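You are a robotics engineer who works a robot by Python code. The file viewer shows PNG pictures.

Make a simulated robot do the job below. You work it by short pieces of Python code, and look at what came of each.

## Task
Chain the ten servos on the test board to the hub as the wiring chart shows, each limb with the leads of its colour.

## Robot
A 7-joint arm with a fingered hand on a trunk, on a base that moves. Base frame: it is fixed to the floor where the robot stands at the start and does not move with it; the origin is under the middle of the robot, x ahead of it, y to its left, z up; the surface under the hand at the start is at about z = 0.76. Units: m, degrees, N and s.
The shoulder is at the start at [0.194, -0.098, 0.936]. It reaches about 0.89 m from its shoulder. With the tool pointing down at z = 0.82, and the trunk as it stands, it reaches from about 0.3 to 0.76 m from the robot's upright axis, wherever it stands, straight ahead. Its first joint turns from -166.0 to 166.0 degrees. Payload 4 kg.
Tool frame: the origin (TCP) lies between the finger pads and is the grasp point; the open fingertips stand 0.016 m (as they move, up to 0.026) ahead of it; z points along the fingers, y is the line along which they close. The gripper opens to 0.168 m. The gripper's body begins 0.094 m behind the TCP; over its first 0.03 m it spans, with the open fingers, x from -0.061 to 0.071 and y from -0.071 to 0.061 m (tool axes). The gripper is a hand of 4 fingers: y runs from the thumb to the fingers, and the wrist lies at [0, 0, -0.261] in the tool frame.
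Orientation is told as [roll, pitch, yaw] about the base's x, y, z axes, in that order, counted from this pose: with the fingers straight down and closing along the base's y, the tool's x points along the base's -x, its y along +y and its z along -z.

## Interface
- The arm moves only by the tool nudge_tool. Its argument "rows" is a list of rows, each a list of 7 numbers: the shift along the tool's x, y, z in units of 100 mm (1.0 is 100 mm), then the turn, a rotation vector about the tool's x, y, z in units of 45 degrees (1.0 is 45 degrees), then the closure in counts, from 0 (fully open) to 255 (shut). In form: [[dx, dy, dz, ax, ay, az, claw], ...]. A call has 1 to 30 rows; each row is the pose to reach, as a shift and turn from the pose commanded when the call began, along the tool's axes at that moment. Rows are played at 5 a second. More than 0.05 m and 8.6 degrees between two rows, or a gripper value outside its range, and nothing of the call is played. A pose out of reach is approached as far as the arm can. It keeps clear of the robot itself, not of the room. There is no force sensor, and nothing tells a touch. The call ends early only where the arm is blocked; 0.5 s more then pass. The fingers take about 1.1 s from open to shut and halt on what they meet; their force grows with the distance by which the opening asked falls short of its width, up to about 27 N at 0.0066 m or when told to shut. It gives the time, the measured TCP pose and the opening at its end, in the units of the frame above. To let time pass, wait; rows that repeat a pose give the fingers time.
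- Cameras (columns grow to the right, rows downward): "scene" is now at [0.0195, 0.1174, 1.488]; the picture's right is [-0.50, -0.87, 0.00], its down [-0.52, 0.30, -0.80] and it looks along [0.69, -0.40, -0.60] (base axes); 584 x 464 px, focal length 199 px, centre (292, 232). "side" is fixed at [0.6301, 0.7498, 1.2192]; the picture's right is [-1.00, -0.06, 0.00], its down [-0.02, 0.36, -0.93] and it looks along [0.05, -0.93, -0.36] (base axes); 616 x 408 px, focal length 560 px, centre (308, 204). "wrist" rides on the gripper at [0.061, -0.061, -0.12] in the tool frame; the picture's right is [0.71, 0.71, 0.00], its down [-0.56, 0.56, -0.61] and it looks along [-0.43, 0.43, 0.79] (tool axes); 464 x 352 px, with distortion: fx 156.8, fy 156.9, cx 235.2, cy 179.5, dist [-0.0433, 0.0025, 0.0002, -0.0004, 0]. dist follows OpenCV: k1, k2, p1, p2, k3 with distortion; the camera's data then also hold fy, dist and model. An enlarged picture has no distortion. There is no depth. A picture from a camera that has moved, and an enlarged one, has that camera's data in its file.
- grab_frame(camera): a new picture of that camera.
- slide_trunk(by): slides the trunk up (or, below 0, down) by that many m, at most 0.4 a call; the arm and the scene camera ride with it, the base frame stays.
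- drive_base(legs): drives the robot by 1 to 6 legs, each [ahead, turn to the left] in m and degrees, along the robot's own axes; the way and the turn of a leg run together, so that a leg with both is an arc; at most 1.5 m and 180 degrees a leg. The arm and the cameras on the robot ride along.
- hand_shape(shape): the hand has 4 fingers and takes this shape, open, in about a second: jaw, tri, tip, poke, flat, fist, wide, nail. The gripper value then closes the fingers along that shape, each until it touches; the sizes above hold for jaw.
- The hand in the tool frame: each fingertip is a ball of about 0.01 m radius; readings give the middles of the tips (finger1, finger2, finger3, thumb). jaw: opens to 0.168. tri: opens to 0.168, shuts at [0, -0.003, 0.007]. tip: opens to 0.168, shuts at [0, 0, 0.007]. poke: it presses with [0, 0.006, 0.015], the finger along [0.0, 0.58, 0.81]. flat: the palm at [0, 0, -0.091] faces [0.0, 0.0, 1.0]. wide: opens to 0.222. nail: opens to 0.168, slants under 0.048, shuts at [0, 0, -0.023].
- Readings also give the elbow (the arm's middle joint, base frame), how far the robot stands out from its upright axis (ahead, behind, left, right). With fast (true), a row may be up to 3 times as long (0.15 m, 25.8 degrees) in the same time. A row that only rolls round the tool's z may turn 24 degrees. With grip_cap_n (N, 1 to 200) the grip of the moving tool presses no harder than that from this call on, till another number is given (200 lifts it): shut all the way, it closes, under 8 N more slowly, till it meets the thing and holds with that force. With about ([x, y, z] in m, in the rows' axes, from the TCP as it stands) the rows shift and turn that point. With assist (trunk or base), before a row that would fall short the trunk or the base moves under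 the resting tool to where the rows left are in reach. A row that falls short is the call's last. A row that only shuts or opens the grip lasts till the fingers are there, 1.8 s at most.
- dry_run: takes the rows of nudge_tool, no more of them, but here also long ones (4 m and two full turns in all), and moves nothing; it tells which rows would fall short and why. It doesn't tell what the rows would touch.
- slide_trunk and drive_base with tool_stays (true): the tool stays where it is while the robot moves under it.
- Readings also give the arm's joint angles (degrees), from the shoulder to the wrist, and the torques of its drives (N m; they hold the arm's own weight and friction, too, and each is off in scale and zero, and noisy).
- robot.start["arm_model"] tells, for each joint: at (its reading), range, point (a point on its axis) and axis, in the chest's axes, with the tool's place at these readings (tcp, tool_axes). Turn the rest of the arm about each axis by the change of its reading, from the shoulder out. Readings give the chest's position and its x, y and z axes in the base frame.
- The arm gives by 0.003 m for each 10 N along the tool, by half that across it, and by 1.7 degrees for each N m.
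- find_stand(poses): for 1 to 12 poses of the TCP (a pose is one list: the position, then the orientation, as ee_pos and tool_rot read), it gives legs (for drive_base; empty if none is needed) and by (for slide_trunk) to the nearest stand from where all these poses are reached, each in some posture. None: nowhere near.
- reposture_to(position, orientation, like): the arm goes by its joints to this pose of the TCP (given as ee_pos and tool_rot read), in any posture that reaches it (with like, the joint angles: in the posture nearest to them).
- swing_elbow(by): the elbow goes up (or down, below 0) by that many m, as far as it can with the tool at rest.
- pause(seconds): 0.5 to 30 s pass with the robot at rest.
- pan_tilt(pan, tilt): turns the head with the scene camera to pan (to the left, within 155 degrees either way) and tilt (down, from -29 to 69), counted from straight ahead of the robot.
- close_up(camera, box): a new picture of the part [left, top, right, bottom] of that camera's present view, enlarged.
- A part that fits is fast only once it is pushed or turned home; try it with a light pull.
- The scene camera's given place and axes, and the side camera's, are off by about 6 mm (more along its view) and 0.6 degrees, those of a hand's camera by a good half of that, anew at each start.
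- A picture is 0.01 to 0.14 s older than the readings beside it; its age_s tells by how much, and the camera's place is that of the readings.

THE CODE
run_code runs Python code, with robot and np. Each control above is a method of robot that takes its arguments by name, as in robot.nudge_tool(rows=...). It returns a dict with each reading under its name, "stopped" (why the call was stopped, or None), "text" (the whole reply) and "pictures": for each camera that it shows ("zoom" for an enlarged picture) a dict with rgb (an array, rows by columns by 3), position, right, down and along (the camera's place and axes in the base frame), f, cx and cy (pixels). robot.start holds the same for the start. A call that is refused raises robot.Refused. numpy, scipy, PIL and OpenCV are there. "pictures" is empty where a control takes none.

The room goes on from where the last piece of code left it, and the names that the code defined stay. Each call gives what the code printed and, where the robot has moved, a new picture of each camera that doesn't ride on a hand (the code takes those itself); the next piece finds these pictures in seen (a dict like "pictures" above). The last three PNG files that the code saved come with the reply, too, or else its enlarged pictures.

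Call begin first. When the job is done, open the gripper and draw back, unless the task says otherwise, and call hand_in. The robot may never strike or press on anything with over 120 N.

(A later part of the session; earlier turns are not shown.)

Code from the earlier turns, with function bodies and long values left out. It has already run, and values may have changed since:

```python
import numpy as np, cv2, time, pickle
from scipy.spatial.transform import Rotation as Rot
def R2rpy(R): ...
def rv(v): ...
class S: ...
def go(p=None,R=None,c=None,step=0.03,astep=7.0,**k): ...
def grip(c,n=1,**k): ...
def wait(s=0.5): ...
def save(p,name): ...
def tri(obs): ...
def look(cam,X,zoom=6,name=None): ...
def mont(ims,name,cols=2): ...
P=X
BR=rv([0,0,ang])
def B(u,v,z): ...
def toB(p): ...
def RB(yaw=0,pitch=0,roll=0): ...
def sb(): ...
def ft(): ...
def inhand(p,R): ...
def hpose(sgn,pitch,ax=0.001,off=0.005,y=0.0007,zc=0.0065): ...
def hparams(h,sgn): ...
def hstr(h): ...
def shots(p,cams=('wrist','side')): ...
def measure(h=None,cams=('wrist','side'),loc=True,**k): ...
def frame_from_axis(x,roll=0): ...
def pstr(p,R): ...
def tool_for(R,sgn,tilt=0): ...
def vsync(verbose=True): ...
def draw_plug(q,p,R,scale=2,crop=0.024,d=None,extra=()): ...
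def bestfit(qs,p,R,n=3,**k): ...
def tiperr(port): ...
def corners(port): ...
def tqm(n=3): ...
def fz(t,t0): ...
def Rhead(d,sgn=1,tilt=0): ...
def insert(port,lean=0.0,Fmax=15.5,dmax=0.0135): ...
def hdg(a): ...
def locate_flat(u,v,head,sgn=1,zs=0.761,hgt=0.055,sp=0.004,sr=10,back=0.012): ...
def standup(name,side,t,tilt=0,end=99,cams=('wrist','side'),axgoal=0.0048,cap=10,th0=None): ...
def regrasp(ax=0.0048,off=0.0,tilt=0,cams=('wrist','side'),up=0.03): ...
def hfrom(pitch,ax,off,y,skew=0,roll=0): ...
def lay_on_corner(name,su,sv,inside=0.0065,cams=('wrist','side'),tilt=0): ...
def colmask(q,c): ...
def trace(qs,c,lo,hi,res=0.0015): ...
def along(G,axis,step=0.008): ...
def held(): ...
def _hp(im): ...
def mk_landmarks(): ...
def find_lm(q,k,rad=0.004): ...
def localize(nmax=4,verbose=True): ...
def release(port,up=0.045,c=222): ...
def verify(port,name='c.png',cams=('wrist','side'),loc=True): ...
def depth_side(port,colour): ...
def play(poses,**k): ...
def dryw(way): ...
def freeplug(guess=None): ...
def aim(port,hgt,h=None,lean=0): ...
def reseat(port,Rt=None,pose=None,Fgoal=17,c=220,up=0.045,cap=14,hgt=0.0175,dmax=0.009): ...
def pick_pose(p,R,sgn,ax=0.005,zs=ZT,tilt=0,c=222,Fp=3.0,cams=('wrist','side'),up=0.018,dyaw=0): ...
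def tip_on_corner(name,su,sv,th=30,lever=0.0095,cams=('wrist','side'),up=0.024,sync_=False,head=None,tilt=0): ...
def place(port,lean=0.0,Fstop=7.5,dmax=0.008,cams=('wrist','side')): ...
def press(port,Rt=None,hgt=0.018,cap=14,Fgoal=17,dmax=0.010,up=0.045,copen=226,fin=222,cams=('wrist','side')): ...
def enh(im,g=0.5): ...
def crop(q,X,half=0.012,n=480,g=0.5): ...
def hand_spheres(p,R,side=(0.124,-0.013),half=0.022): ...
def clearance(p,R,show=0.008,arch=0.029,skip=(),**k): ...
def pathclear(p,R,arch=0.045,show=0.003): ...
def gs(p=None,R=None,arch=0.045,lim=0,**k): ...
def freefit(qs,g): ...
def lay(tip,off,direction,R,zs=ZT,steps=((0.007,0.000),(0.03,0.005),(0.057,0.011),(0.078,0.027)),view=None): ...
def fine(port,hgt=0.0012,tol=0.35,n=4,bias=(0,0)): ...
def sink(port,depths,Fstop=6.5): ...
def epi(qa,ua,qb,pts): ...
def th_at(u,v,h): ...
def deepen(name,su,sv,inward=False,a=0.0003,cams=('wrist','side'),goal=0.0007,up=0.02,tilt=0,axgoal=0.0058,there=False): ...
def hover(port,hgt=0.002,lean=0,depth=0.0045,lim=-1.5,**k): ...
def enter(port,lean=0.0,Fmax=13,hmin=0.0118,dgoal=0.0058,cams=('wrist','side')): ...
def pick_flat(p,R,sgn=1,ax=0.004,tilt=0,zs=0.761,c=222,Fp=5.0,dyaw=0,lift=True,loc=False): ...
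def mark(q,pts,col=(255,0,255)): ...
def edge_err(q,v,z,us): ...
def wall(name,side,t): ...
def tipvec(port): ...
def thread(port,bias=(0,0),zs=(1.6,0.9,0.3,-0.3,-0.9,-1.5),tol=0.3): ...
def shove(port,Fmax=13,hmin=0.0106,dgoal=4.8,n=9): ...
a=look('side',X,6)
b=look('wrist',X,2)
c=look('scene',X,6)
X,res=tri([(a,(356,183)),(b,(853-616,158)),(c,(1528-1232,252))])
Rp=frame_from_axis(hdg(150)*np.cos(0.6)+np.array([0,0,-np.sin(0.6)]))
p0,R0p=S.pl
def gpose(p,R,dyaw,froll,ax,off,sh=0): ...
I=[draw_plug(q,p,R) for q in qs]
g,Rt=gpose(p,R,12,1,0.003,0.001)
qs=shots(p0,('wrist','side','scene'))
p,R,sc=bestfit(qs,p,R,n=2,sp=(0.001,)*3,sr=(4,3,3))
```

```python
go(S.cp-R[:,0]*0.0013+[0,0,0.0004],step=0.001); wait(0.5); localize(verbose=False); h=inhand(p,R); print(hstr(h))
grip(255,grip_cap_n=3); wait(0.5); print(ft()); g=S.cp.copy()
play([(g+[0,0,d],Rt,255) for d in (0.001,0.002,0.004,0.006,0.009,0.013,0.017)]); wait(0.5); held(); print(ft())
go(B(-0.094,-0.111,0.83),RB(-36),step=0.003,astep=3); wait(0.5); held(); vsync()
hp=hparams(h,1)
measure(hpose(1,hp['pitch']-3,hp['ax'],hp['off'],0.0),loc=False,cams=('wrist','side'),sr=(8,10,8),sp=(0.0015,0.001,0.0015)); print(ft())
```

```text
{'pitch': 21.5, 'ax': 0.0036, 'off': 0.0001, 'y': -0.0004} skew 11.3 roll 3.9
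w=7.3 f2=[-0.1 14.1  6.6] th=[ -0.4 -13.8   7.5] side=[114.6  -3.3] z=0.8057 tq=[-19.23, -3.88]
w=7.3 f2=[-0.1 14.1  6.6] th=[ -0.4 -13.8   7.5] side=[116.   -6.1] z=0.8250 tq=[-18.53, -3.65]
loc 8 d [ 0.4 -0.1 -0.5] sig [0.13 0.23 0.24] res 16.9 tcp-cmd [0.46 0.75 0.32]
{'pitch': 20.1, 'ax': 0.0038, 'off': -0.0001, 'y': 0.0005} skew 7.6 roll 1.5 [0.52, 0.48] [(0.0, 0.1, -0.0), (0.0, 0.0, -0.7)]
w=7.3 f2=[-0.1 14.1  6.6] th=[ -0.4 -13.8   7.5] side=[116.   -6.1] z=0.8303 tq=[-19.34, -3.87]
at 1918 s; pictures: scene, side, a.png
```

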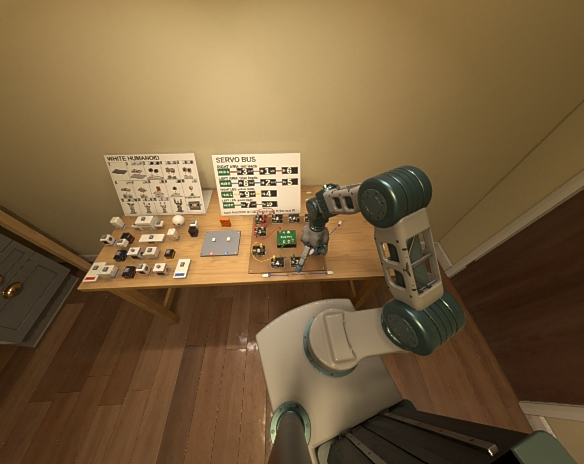

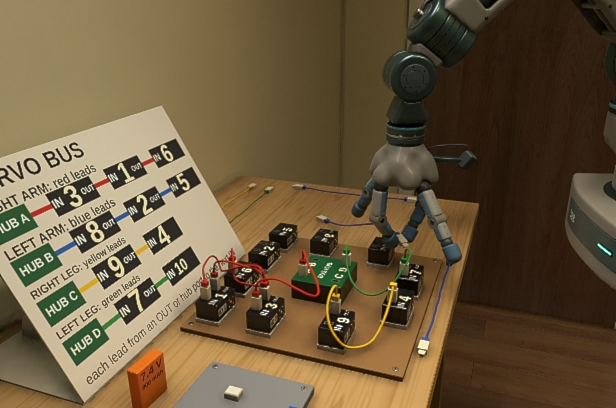

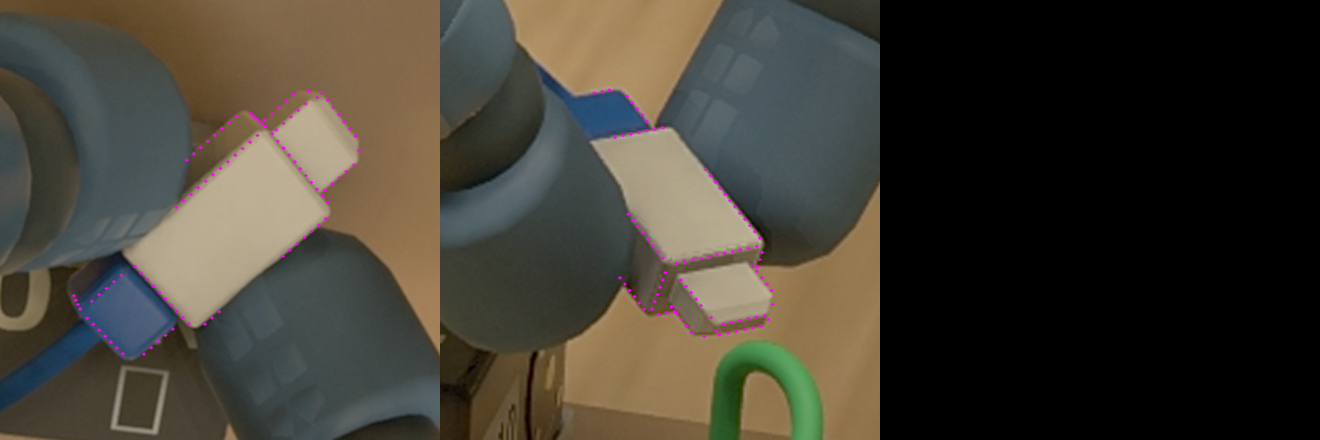

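```python
tip_on_corner('10',-1,1,th=38,head=138)
gs(B(-0.085,-0.105,0.842),step=0.006); gs(B(-0.075,-0.185,0.842),step=0.006); gs(B(-0.062,-0.185,0.842),RB(-90),step=0.006,astep=4); held()
standup('10','R',-0.062,0,end=99); sb()
```

```text
{}
{'pitch': 30.6, 'ax': 0.0036, 'off': 0.0005, 'y': 0.0003} skew 3.5 roll -0.3 [0.46, 0.47] [(0.0, 0.1, -0.7), (0.0, 0.0, -0.7)]
{}
loc 4 d [-0.5 -0.2  0.4] sig [0.16 0.23 0.24] res 11.7 tcp-cmd [-0.39 -0.08  0.52]
{'pitch': 30.7, 'ax': 0.0037, 'off': 0.0012, 'y': 0.0009} skew 2.8 roll -1.8 [0.42, 0.44] [(0.0, 0.2, -0.4)]
{'pitch': 45.6, 'ax': 0.0033, 'off': 0.0003, 'y': 0.0002} skew 1.0 roll -1.3 [0.37, 0.39] [(0.1, 0.2, -0.9)]
{'pitch': 91.9, 'ax': 0.0023, 'off': 0.0004, 'y': -0.0001} skew -1.1 roll 0.6 [0.34, 0.36] [(0.0, 0.6, -0.2), (0.0, 0.6, -0.2), (0.0, 0.5, -0.3)]
w=7.9 f2=[-0.1 14.1  6.6] th=[ -0.4 -13.8   7.5] side=[104.8   0.8] z=0.8354 tq=[-19.84, -4.09]
t 1946.6 B [-0.0615 -0.1564  0.8354] cmdB [-0.0615 -0.1564  0.8354] rotB [  0.6  -0.2 -90.3] w 0.0079 q [103.0, -103.6, 38.0, 101.7, 0.4, 40.2, 17.8]
at 1947 s; pictures: scene, side, a.png
```

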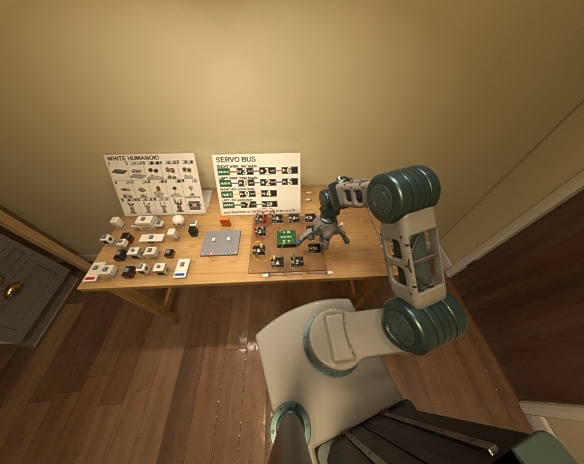

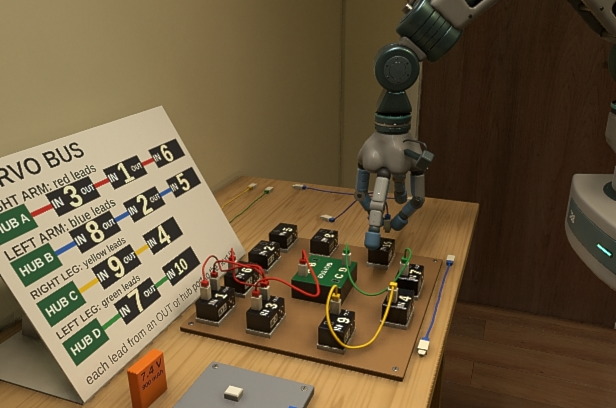

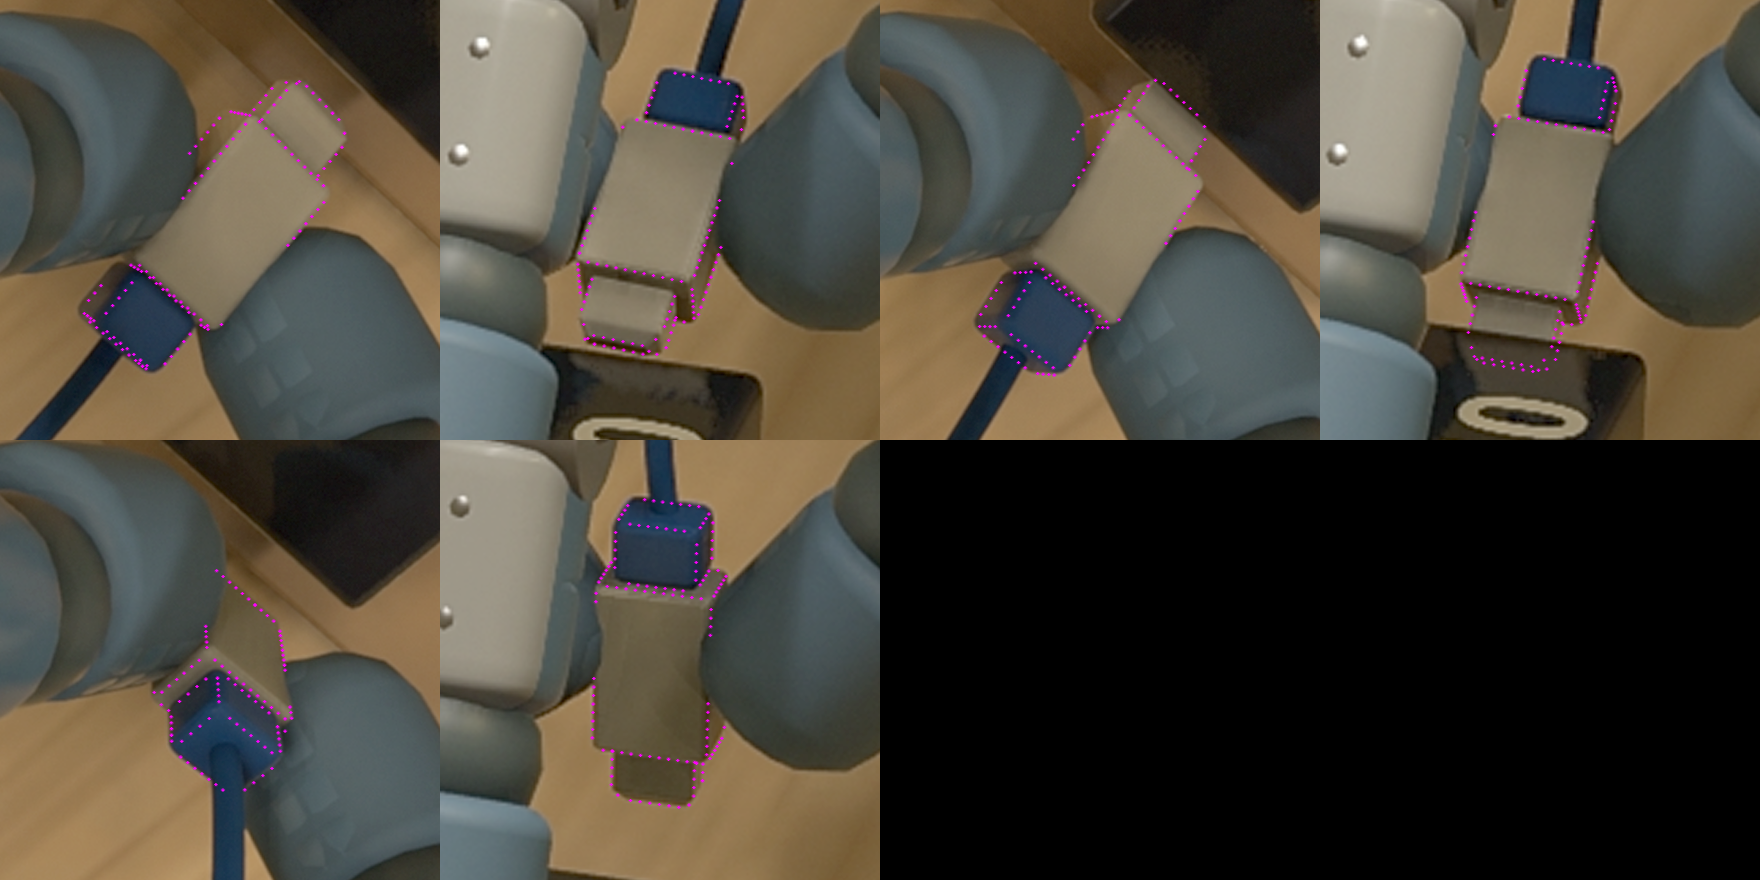

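```python
way=[(B(-0.05,-0.165,0.87),RB(-90)),(B(0.01,-0.195,0.96),RB(-90)),(B(0.09,-0.235,1.04),RB(-90)),(B(0.11,-0.245,1.07),RB(-90))]
print(dryw(way))
for pp,RR in way: go(pp,RR,step=0.008)
wait(3); held(); sb(); g=freeplug(S.p+BR@[0.015,-0.035,-0.205])
```

```text
every row is in reach

t 1959.4 B [ 0.1099 -0.2432  1.0712] cmdB [ 0.11  -0.245  1.07 ] rotB [ -0.3   0.  -89.6] w 0.0068 q [73.2, -56.0, 37.9, 51.8, -3.8, 90.5, 3.7]
at 1959 s; pictures: scene, side, a.png
```

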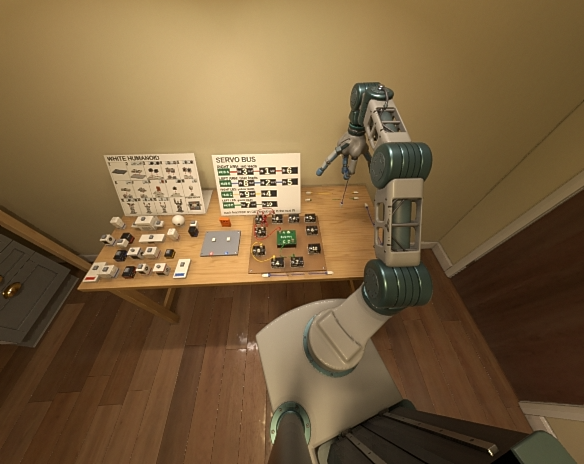

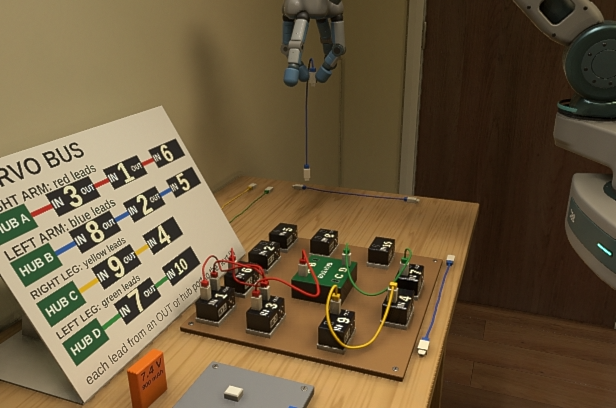

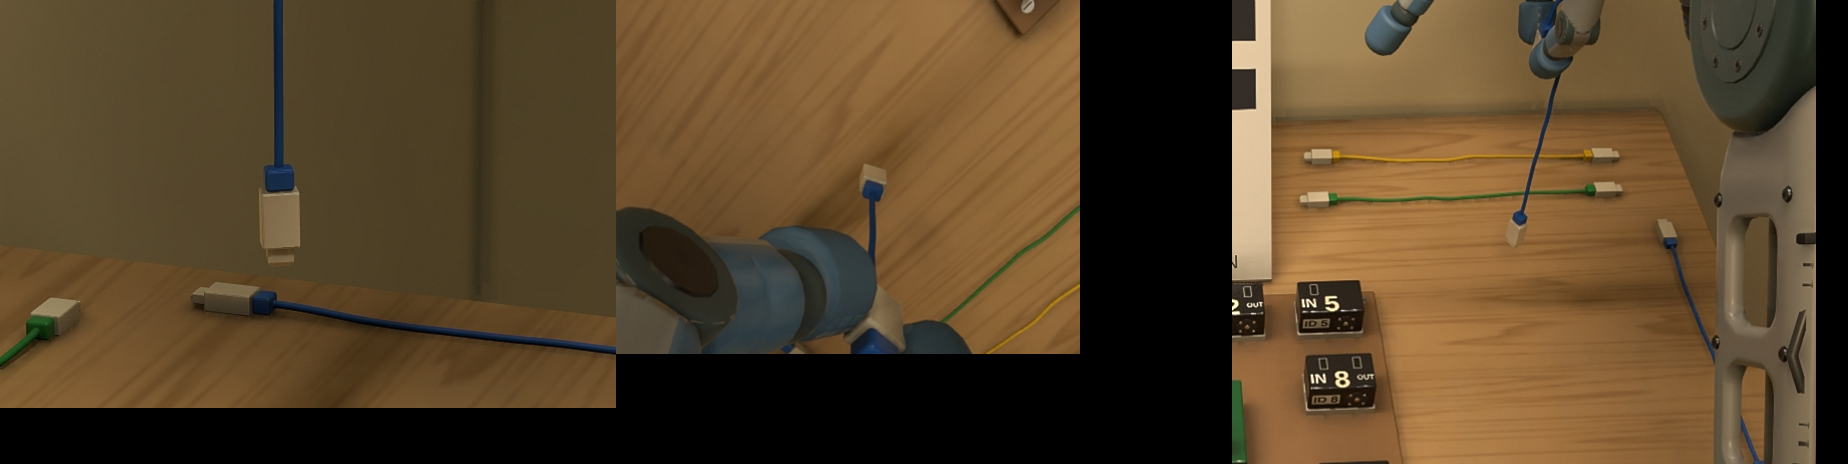

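```python
a,b,c=S.fq
X,res=tri([(a,(279,218)),(b,(873-616,178)),(c,(1516-1232,233))]); print(toB(X),res)
pf,Rf=freefit([a,b,c],X); mont([draw_plug(q,pf,Rf) for q in (a,b,c)],'a.png',3)
```

```text
[ 0.1332 -0.2708  0.8634] [0.0009224851177648399, 0.0018529424255825256, 0.002085445113088553]
free tip [ 0.1332 -0.2697  0.8473] from tcp [ 0.0232 -0.0264 -0.2239] wide axis 29 [0.44, 0.27, 0.3]
at 1959 s; pictures: a.png
```

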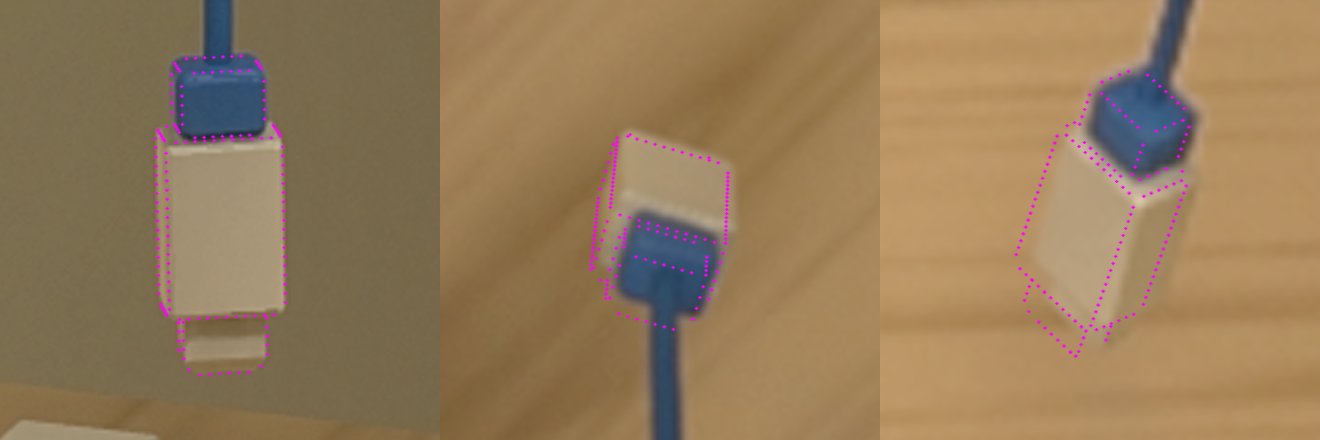

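```python
off=np.array([0.0232,-0.0264,-0.2239]); tip=(0.235,-0.308)
h0=B(tip[0]-off[0],tip[1]-off[1],0.761-off[2])
print(dryw([(h0+[0,0,0.03],RB(-90)),(h0,RB(-90)),(h0+hdg(118)*0.078-[0,0,0.027],RB(-90)),(B(0.132,-0.112,0.85),RB(-90))]))
```

```text
every row is in reach
at 1959 s; pictures: scene, side
```

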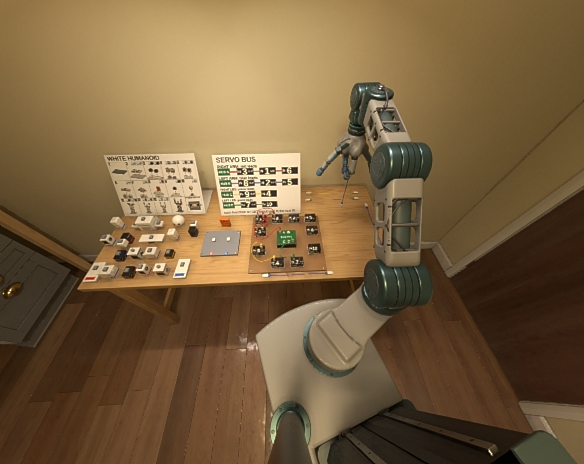

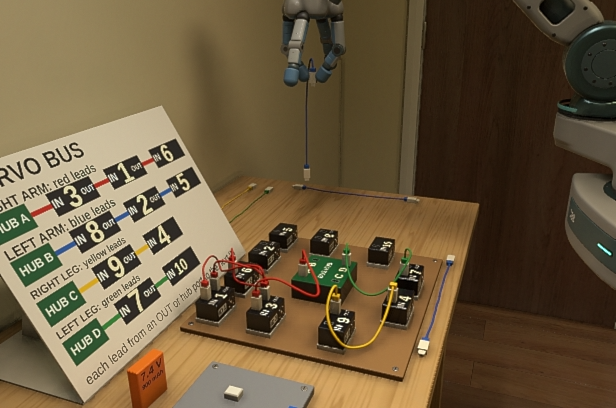

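```python
go(h0+[0,0,0.035],RB(-90),step=0.006)
lay(tip,off,118,RB(-90),zs=0.761); held()
```

```text
t 1975.5 B [ 0.1762 -0.2126  0.9567] cmdB [ 0.1752 -0.2127  0.9579] rotB [ -0.3   0.  -89.6] w 0.0063 q [38.9, -17.2, 41.2, 68.6, 0.0, 70.4, -4.7]
at 1975 s; pictures: scene, side, a.png
```

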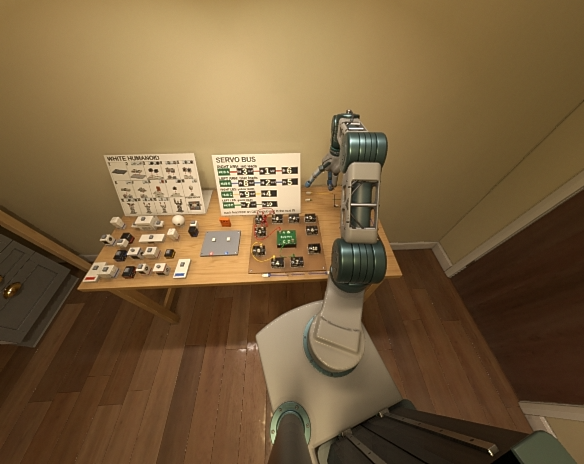

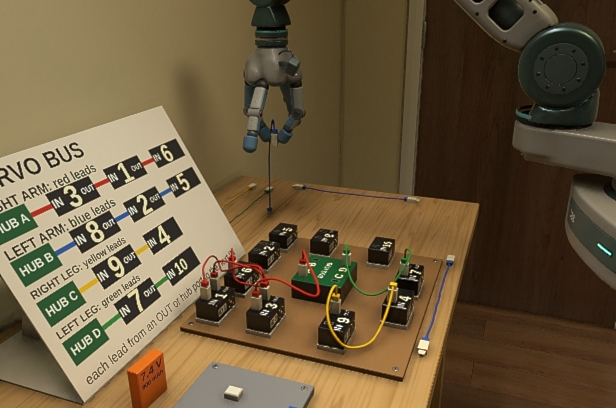

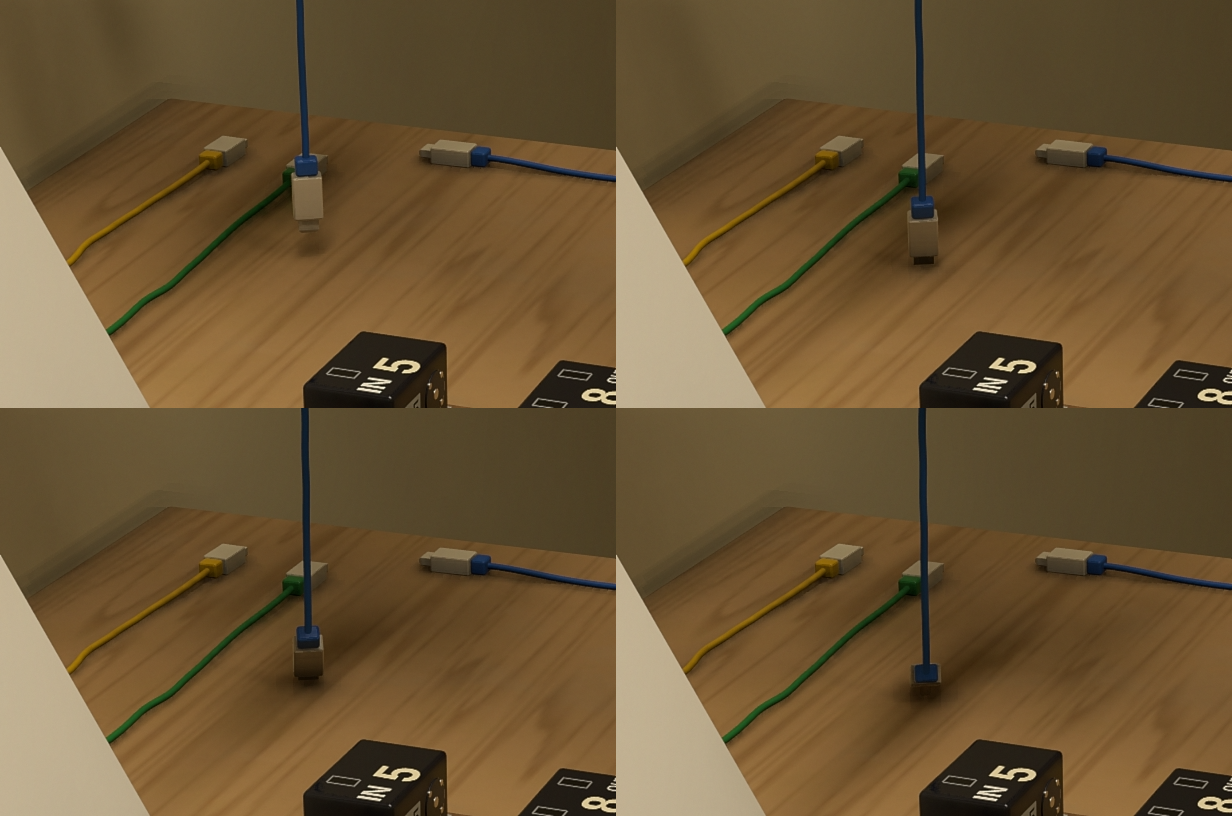

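```python
gs(B(0.152,-0.16,0.913),step=0.006); gs(B(0.138,-0.128,0.875),step=0.006); gs(B(0.132,-0.112,0.845),step=0.005); wait(0.5); held(); vsync()
measure(loc=False,sr=(3,10,3),n=3,name=None)
hover('i5',0.002); print(ft()); sb()
q=look('side',B(0.2,-0.25,0.78),5); save(enh(q['rgb'],0.7),'b.png')
```

```text
loc 11 d [ 0.1 -1.1 -0.6] sig [0.24 0.2  0.07] res 9.1 tcp-cmd [ 0.74  1.75 -0.11]
{'pitch': 88.9, 'ax': 0.0029, 'off': 0.0005, 'y': -0.0003} skew 0.6 roll -0.5 [0.39, 0.37] [(0.0, 0.1, -0.0), (0.0, 0.2, -0.5)]
rot [ -0.6  -1.1 -90.5] {}
loc 11 d [ 0.3 -1.3 -0.4] sig [0.21 0.18 0.07] res 10.1 tcp-cmd [-0.08 -0.98  0.87]
{'pitch': 88.4, 'ax': 0.0028, 'off': 0.0004, 'y': -0.0005} skew 0.1 roll -1.6 [0.39, 0.35] [(0.0, 0.1, -0.1), (0.0, 0.0, -0.1)]
  i5: tip du -0.48 dv -0.74 dz 3.02 mm; tilt about u 0.6 v 0.6 yaw 1.3
w=8.1 f2=[ 0.  13.6  7.5] th=[ -0.1 -15.    7.2] side=[104.8   1.9] z=0.8325 tq=[-21.92, -4.55]
t 1985.1 B [ 0.1326 -0.1121  0.8325] cmdB [ 0.1326 -0.1121  0.8325] rotB [ -0.8  -1.  -90.3] w 0.0081 q [34.3, -24.2, 44.6, 90.2, 1.3, 46.1, 6.6]
at 1985 s; pictures: scene, side, a.png, b.png
```

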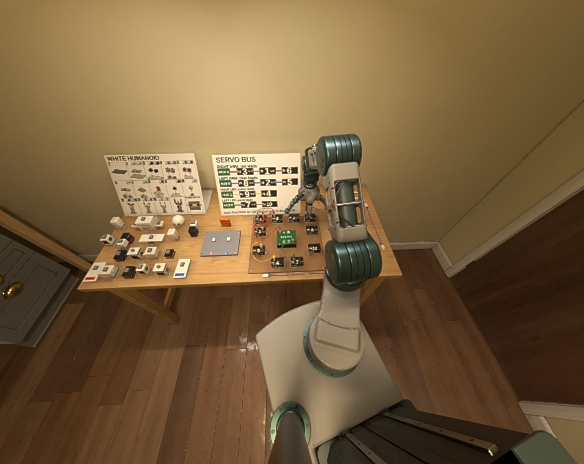

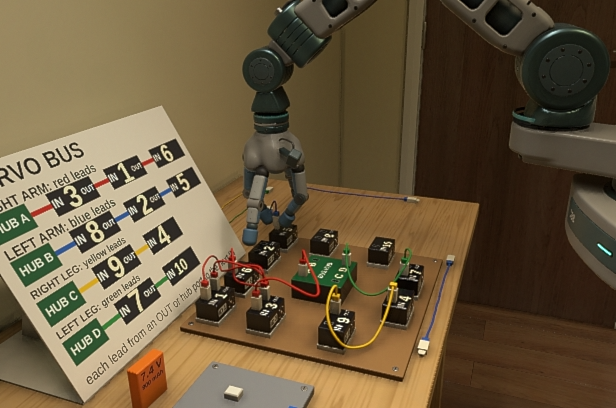

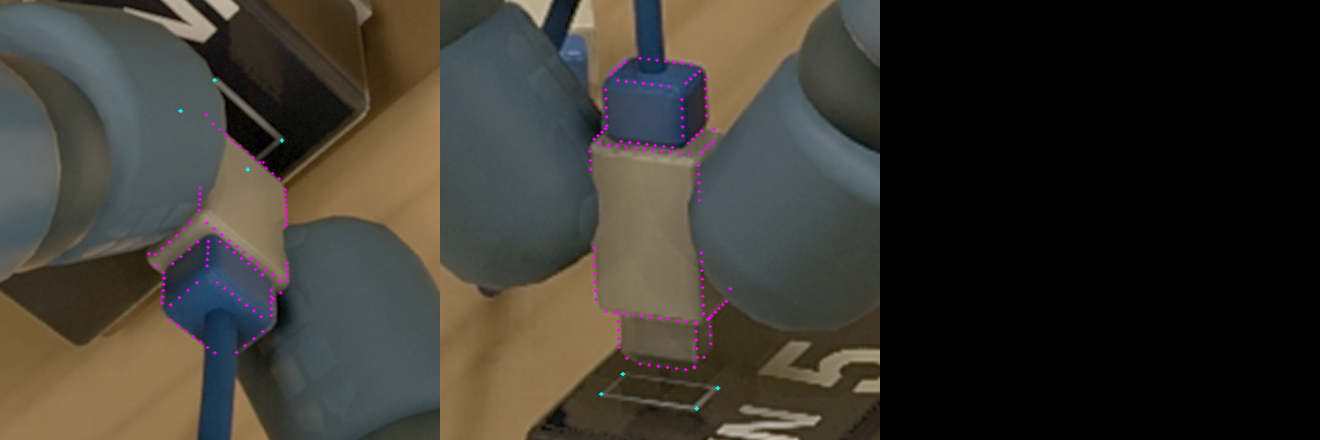

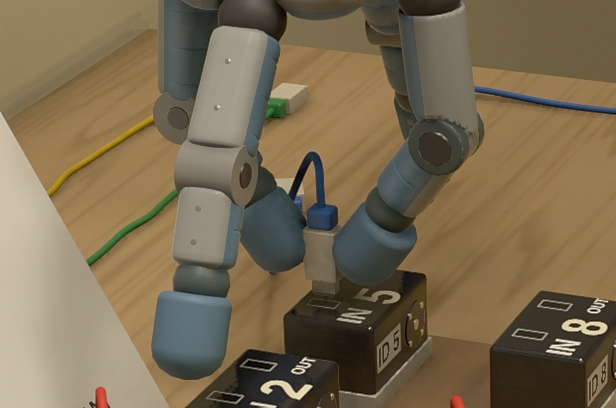

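```python
e,F=thread('i5',bias=(0,0.8)); print(e,F)
```

```text
thread [(-0.2, 0.3, 1.4, -0.3), (-0.1, 0.4, 1.3, -0.1), (0.1, 0.5, 0.4, 1.2), (-0.7, 0.5, -0.3, 2.6), (0.1, 0.6, -0.7, 1.6), (0.0, 1.6, -1.4, 1.6)]
{'pitch': 90.8, 'ax': 0.0026, 'off': 0.0007, 'y': -0.0003} skew -1.9 roll -2.3 [0.37, 0.32] [(0.0, 0.1, -0.0)]
  i5: tip du -0.34 dv 0.60 dz -1.24 mm; tilt about u -2.2 v 2.3 yaw 1.0
[-0.3403  0.5967 -1.2424] 1.6
at 1998 s; pictures: scene, side, a.png
```

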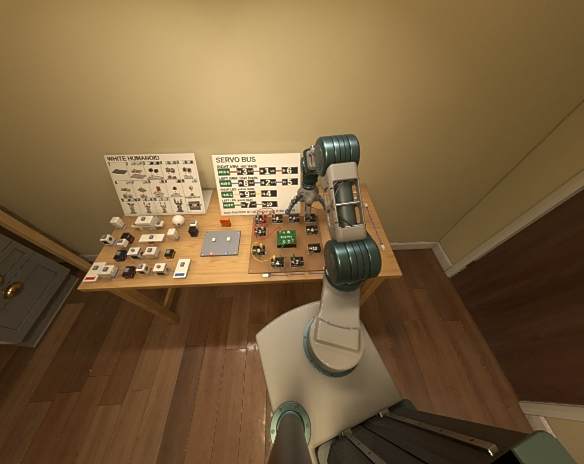

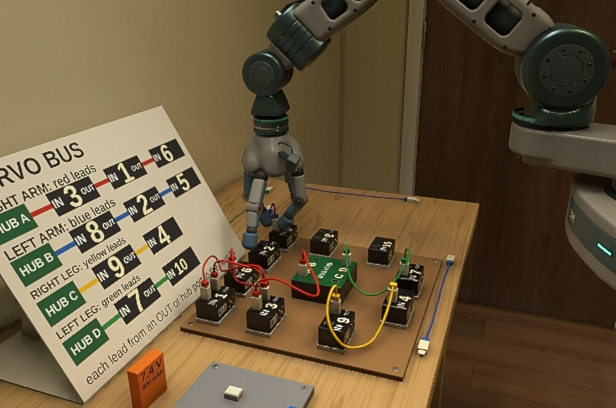

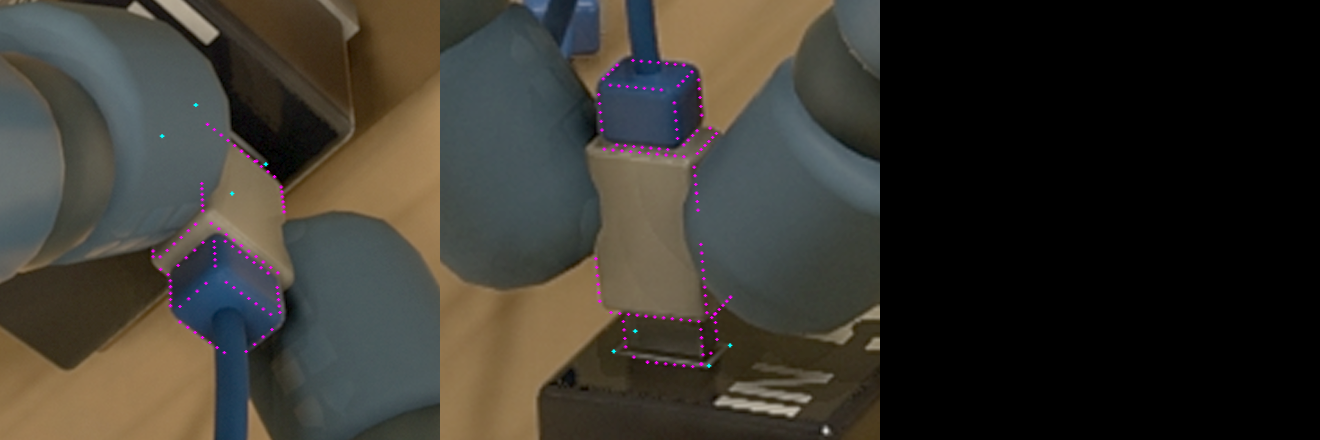

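```python
ok=shove('i5',Fmax=10,dgoal=4.0); print(ok,S.depth,ft())
```

```text
shove [(3.1, 1.8), (4.5, 2.5), (6.1, 2.8), (7.2, 3.7), (8.0, 4.1)]
{'pitch': 89.4, 'ax': 0.0013, 'off': 0.0004, 'y': -0.0004} skew -2.5 roll -3.5 [0.4, 0.33] [(0.1, 0.2, -0.1), (0.3, 0.3, -0.1)]
  i5: tip du -0.41 dv 0.67 dz -2.84 mm; tilt about u -0.7 v 2.9 yaw 2.2
False 0.0028406281496053953 w=8.9 f2=[-0.2 13.2  5.6] th=[  0.3 -12.8   5.9] side=[97.8  5. ] z=0.8252 tq=[-17.53, -3.43]
at 2003 s; pictures: scene, side, a.png
```

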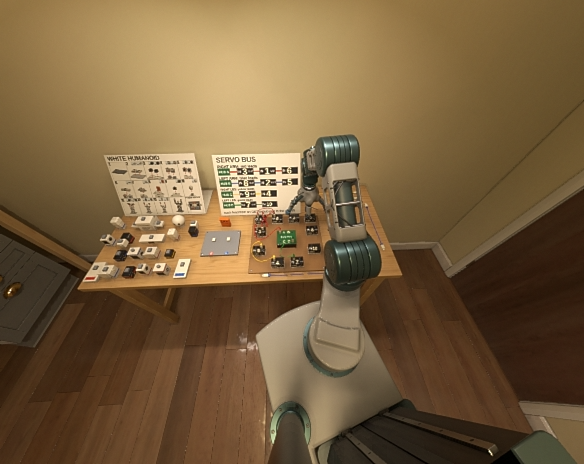

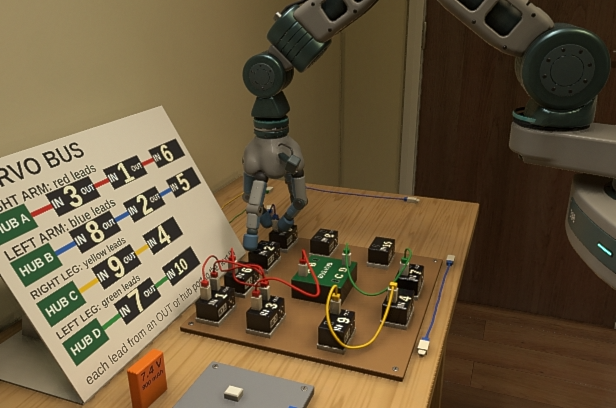

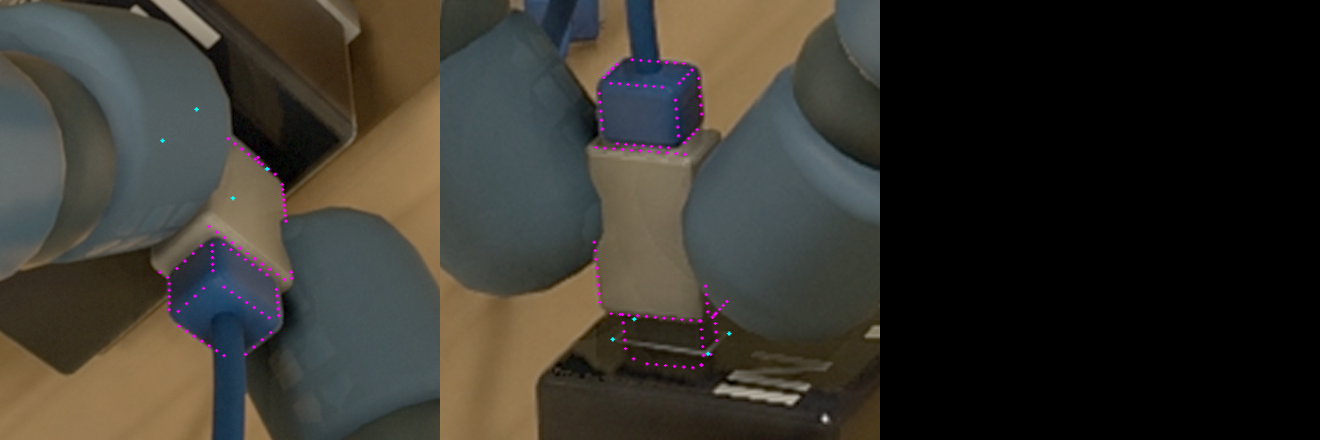

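```python
ok=shove('i5',Fmax=11.5,dgoal=4.0,n=3); print(ok,S.depth,ft())
```

```text
shove [(9.1, 3.5), (10.0, 4.0), (8.1, 6.0)]
{'pitch': 89.6, 'ax': 0.0013, 'off': 0.0005, 'y': -0.0003} skew -1.9 roll -3.3 [0.41, 0.32] [(0.0, 0.1, -0.0), (0.0, 0.1, -0.1)]
  i5: tip du -0.01 dv 0.54 dz -6.09 mm; tilt about u -1.0 v 2.2 yaw 2.0
True 0.006092297075001918 w=9.0 f2=[-0.2 13.2  5.6] th=[  0.3 -12.8   5.9] side=[97.8  5. ] z=0.8219 tq=[-17.27, -3.18]
at 2006 s; pictures: scene, side, a.png
```

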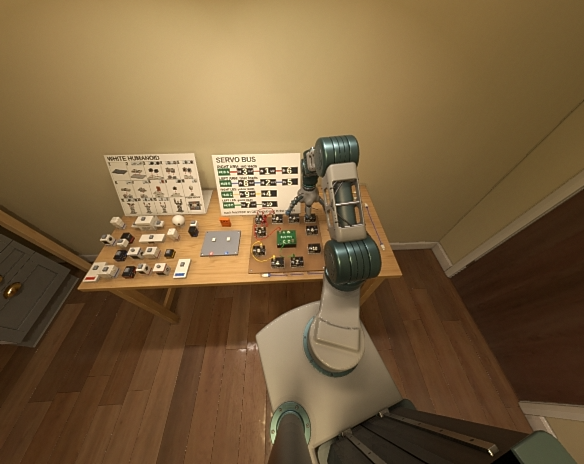

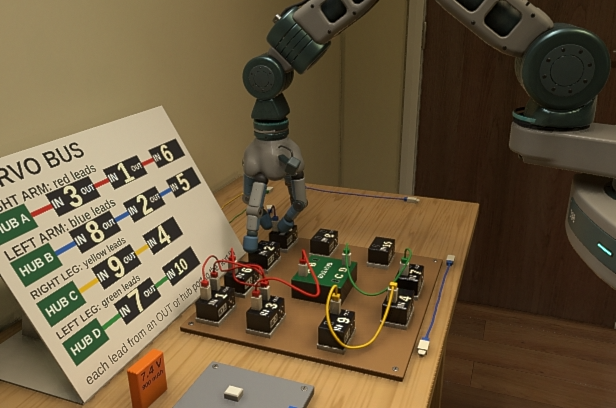

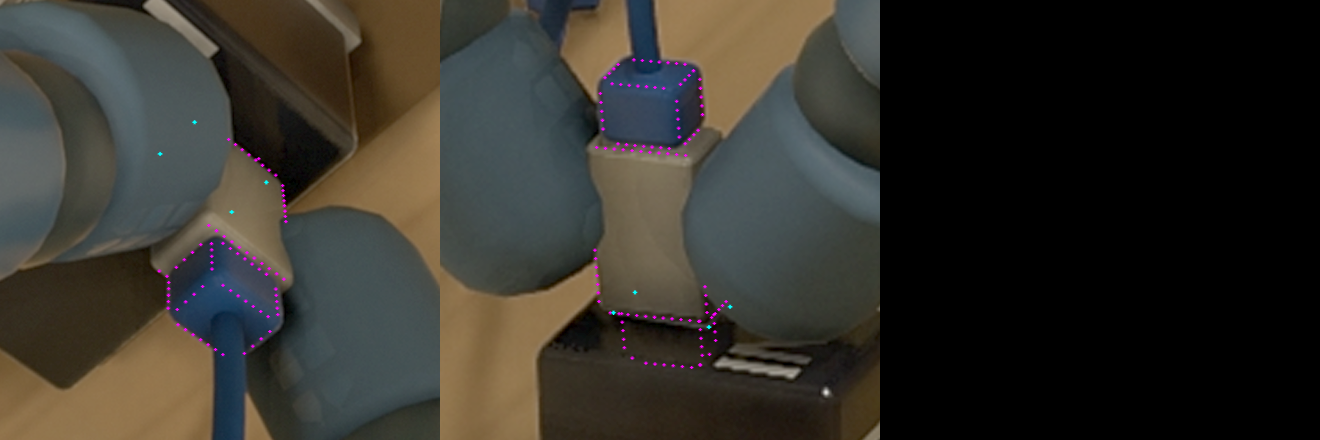

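```python
for roll in (8,10,12,14,16):
    for yw in (0,4):
        Rt=RB(-90+yw,0,roll); g=P['o2']+[0,0,0.0145]-Rt@np.array([0,0,0.0065])
        print(roll,yw,clearance(g,Rt,side=(0.112,-0.003),half=0.014,show=0.008,arch=0.029),clearance(g,Rt,side=(0.124,-0.013),half=0.018,show=0.008,arch=0.029))
q=look('side',P['i6']+[0,0,0.025],6); q2=look('scene',P['i6']+[0,0,0.025],6); mont([q,q2],'a.png')
```

```text
8 0 {'pinch+1/s2': 5.0, 'pinch-1/s2': 4.5, 'side-1/s5': 7.2, 'side+1/plug_i6': 0.0} {'pinch+1/s2': 6.4, 'pinch-1/s2': 4.5}
8 4 {'pinch+1/s2': 5.1, 'pinch-1/s2': 4.4, 'side-1/s5': 7.0, 'side+1/plug_i6': 0.1} {'pinch+1/s2': 6.5, 'pinch-1/s2': 4.4}
10 0 {'pinch+1/s2': 5.0, 'pinch-1/s2': 4.5, 'side-1/s5': 5.1, 'side+1/plug_i6': 3.8} {'pinch+1/s2': 6.4, 'pinch-1/s2': 4.5}
10 4 {'pinch+1/s2': 5.1, 'pinch-1/s2': 4.4, 'side-1/s5': 4.9, 'side+1/plug_i6': 3.8} {'pinch+1/s2': 6.6, 'pinch-1/s2': 4.3}
12 0 {'pinch+1/s2': 5.0, 'pinch-1/s2': 4.5, 'side-1/s5': 2.6, 'side+1/plug_i6': 7.6} {'pinch+1/s2': 6.4, 'pinch-1/s2': 4.5}
12 4 {'pinch+1/s2': 5.2, 'pinch-1/s2': 4.3, 'side-1/s5': 2.4, 'side+1/plug_i6': 7.6} {'pinch+1/s2': 6.6, 'pinch-1/s2': 4.3}
14 0 {'pinch+1/s2': 5.0, 'pinch-1/s2': 4.5, 'side-1/s5': 0.7} {'pinch+1/s2': 6.4, 'pinch-1/s2': 4.5}
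14 4 {'pinch+1/s2': 5.2, 'pinch-1/s2': 4.3, 'side-1/s5': 0.5} {'pinch+1/s2': 6.7, 'pinch-1/s2': 4.2}
16 0 {'pinch+1/s2': 5.0, 'pinch-1/s2': 4.5, 'side-1/s5': -0.4} {'pinch+1/s2': 6.4, 'pinch-1/s2': 4.5}
16 4 {'pinch+1/s2': 5.2, 'pinch-1/s2': 4.3, 'side-1/s5': -0.6} {'pinch+1/s2': 6.7, 'pinch-1/s2': 4.2}
at 2006 s; pictures: a.png
```

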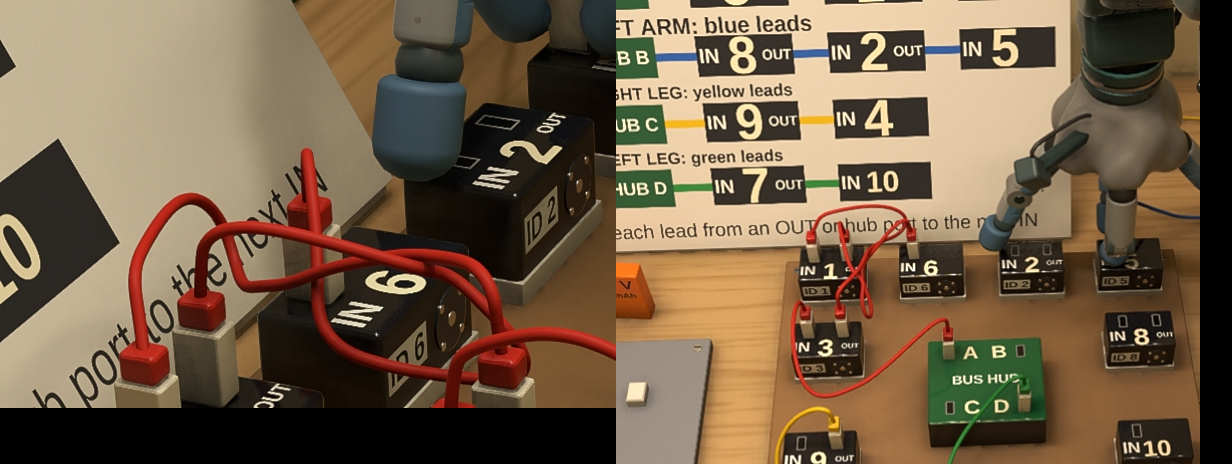

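```python
src='''
def inport(port,depth,cams=('wrist','side'),name='a.png',sr=(2,3,3)):
    localize(verbose=False); pp=P[port]+[0,0,0.017-depth]; Rp=np.c_[[0,0,-1.],BR[:,0],np.cross([0,0,-1.],BR[:,0])]
    qs=shots(pp,cams); p,R,sc=bestfit(qs,pp,Rp,n=2,sp=(0.0015,0.0005,0.0005),sr=sr); S.pl=(p,R); print('inport',sc,end=''); e,a=tiperr(port)
    S.ims=[draw_plug(q,p,R,extra=corners(port)) for q in qs]
    if name: mont(S.ims,name)
    return p,R
def letgo(t0=None,c=229,n=6):
    t0=S.t0 if t0 is None else t0; log=[]
    for i in range(n):
        go(S.cp+[0,0,0.001],step=0.001); F=fz(tqm(1),t0); log.append(F)
        if F<1.5: break
    print('ease',log); grip(c); wait(0.5); print(ft())
'''
open('lib43.py','w').write(src); exec(src)
letgo()
vsync(False)
Rt=RB(-90,0,12.5); g=P['i5']+[0,0,0.0175]-Rt@np.array([0,0,0.0065])
print(pathclear(g,Rt))
go(g,Rt,step=0.002,astep=2); wait(0.5); vsync()
p,R=inport('i5',0.006); print(toB(S.p+S.R@[0,0,0.0065])-toB(p)); sb()
```

```text
ease [7.3, 4.1, 2.2, 0.8]
w=16.5 f2=[ 0.1 17.8  6.8] th=[ -0.5 -17.7   6.2] side=[123.9 -12.3] z=0.8225 tq=[-21.57, -4.26]
{}
loc 11 d [-0.4 -0.9  1.3] sig [0.22 0.23 0.07] res 12.8 tcp-cmd [0.35 0.32 1.14]
inport [0.36, 0.38]  i5: tip du -0.33 dv 0.92 dz -5.67 mm; tilt about u -0.8 v 1.4 yaw 0.4
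[ 0.0003 -0.0009  0.0073]
t 2014.0 B [ 0.1326 -0.1128  0.8282] cmdB [ 0.1326 -0.1128  0.8282] rotB [ -0.2  12.4 -89.9] w 0.0165 q [38.7, -19.1, 46.3, 90.2, -17.0, 42.8, 9.3]
at 2014 s; pictures: scene, side, a.png
```

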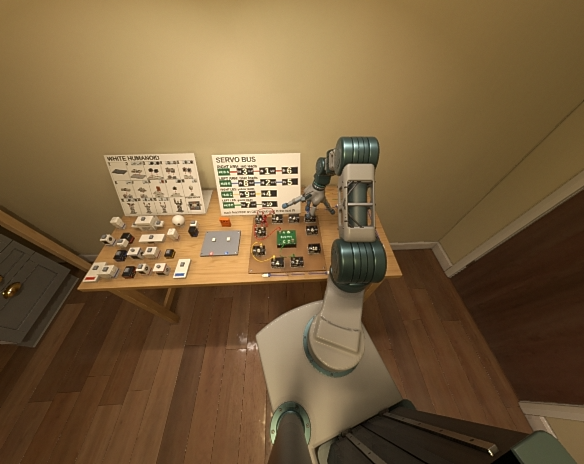

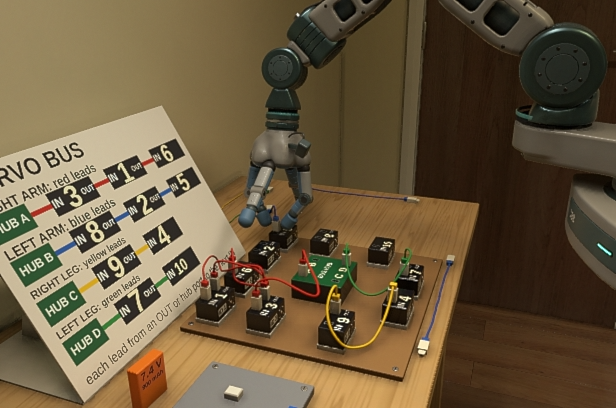

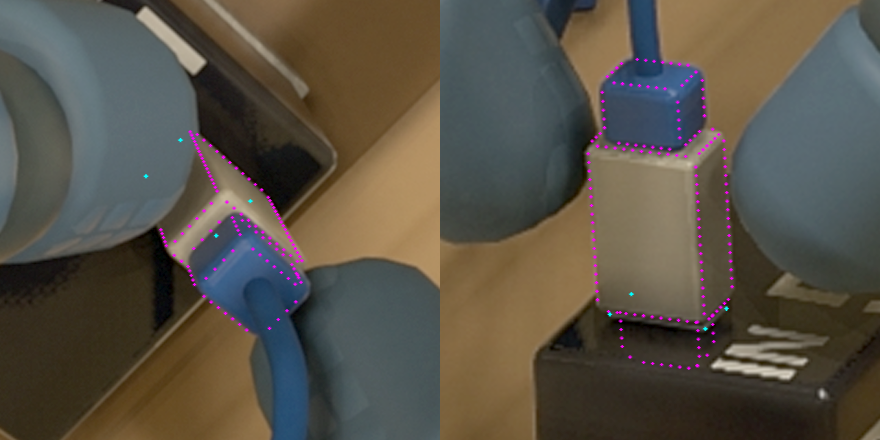

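```python
src='''
def pullout(port,cap=14,Fmin=-19,n=14,cams=('wrist','side')):
    p,R=S.pl; localize(verbose=False); h=inhand(p,R); print(hstr(h))
    t0=tqm(2); grip(255,grip_cap_n=cap); wait(0.5); print(ft()); g=S.cp.copy(); log=[]; z0=S.p[2]
    for i in range(1,n+1):
        go(g+[0,0,0.001*i],step=0.001); F=fz(tqm(1),t0); log.append((F,round(float(S.p[2]-z0)*1e3,1)))
        if F<Fmin or (i>=8 and F>-1.5): break
    print('pull',log); held(); wait(0.5); vsync(False)
    measure(h,loc=False,cams=cams,extra=corners(port),sp=(0.002,0.0008,0.001),sr=(2,4,2)); print(ft()); return tiperr(port)
'''
open('lib43.py','a').write(src); exec(src)
go(S.cp+BR@[-0.0002,0.0004,-0.0014],step=0.001); wait(0.5)
pullout('i5')
```

```text
{'pitch': 103.3, 'ax': 0.0057, 'off': 0.0009, 'y': 0.0001} skew -1.2 roll 0.3
w=11.6 f2=[-0.2 12.3  5.8] th=[  0.1 -12.9   4.7] side=[98.6  5.4] z=0.8261 tq=[-22.54, -3.97]
pull [(-3.3, 0.3), (-7.4, 0.0), (-8.7, 1.9), (2.2, 4.3), (0.0, 6.4), (-0.1, 6.1), (-0.2, 7.6), (-0.1, 9.4)]
{'pitch': 102.9, 'ax': 0.0047, 'off': 0.0008, 'y': -0.0008} skew -0.6 roll -1.9 [0.4, 0.4] [(0.0, 0.1, -0.1), (0.0, 0.1, -0.1)]
w=11.9 f2=[-0.2 12.3  5.8] th=[  0.1 -12.9   4.7] side=[96.9  4.9] z=0.8352 tq=[-21.85, -4.35]
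  i5: tip du -0.88 dv 0.85 dz 3.87 mm; tilt about u -0.5 v 0.7 yaw -1.8
at 2029 s; pictures: scene, side, a.png
```

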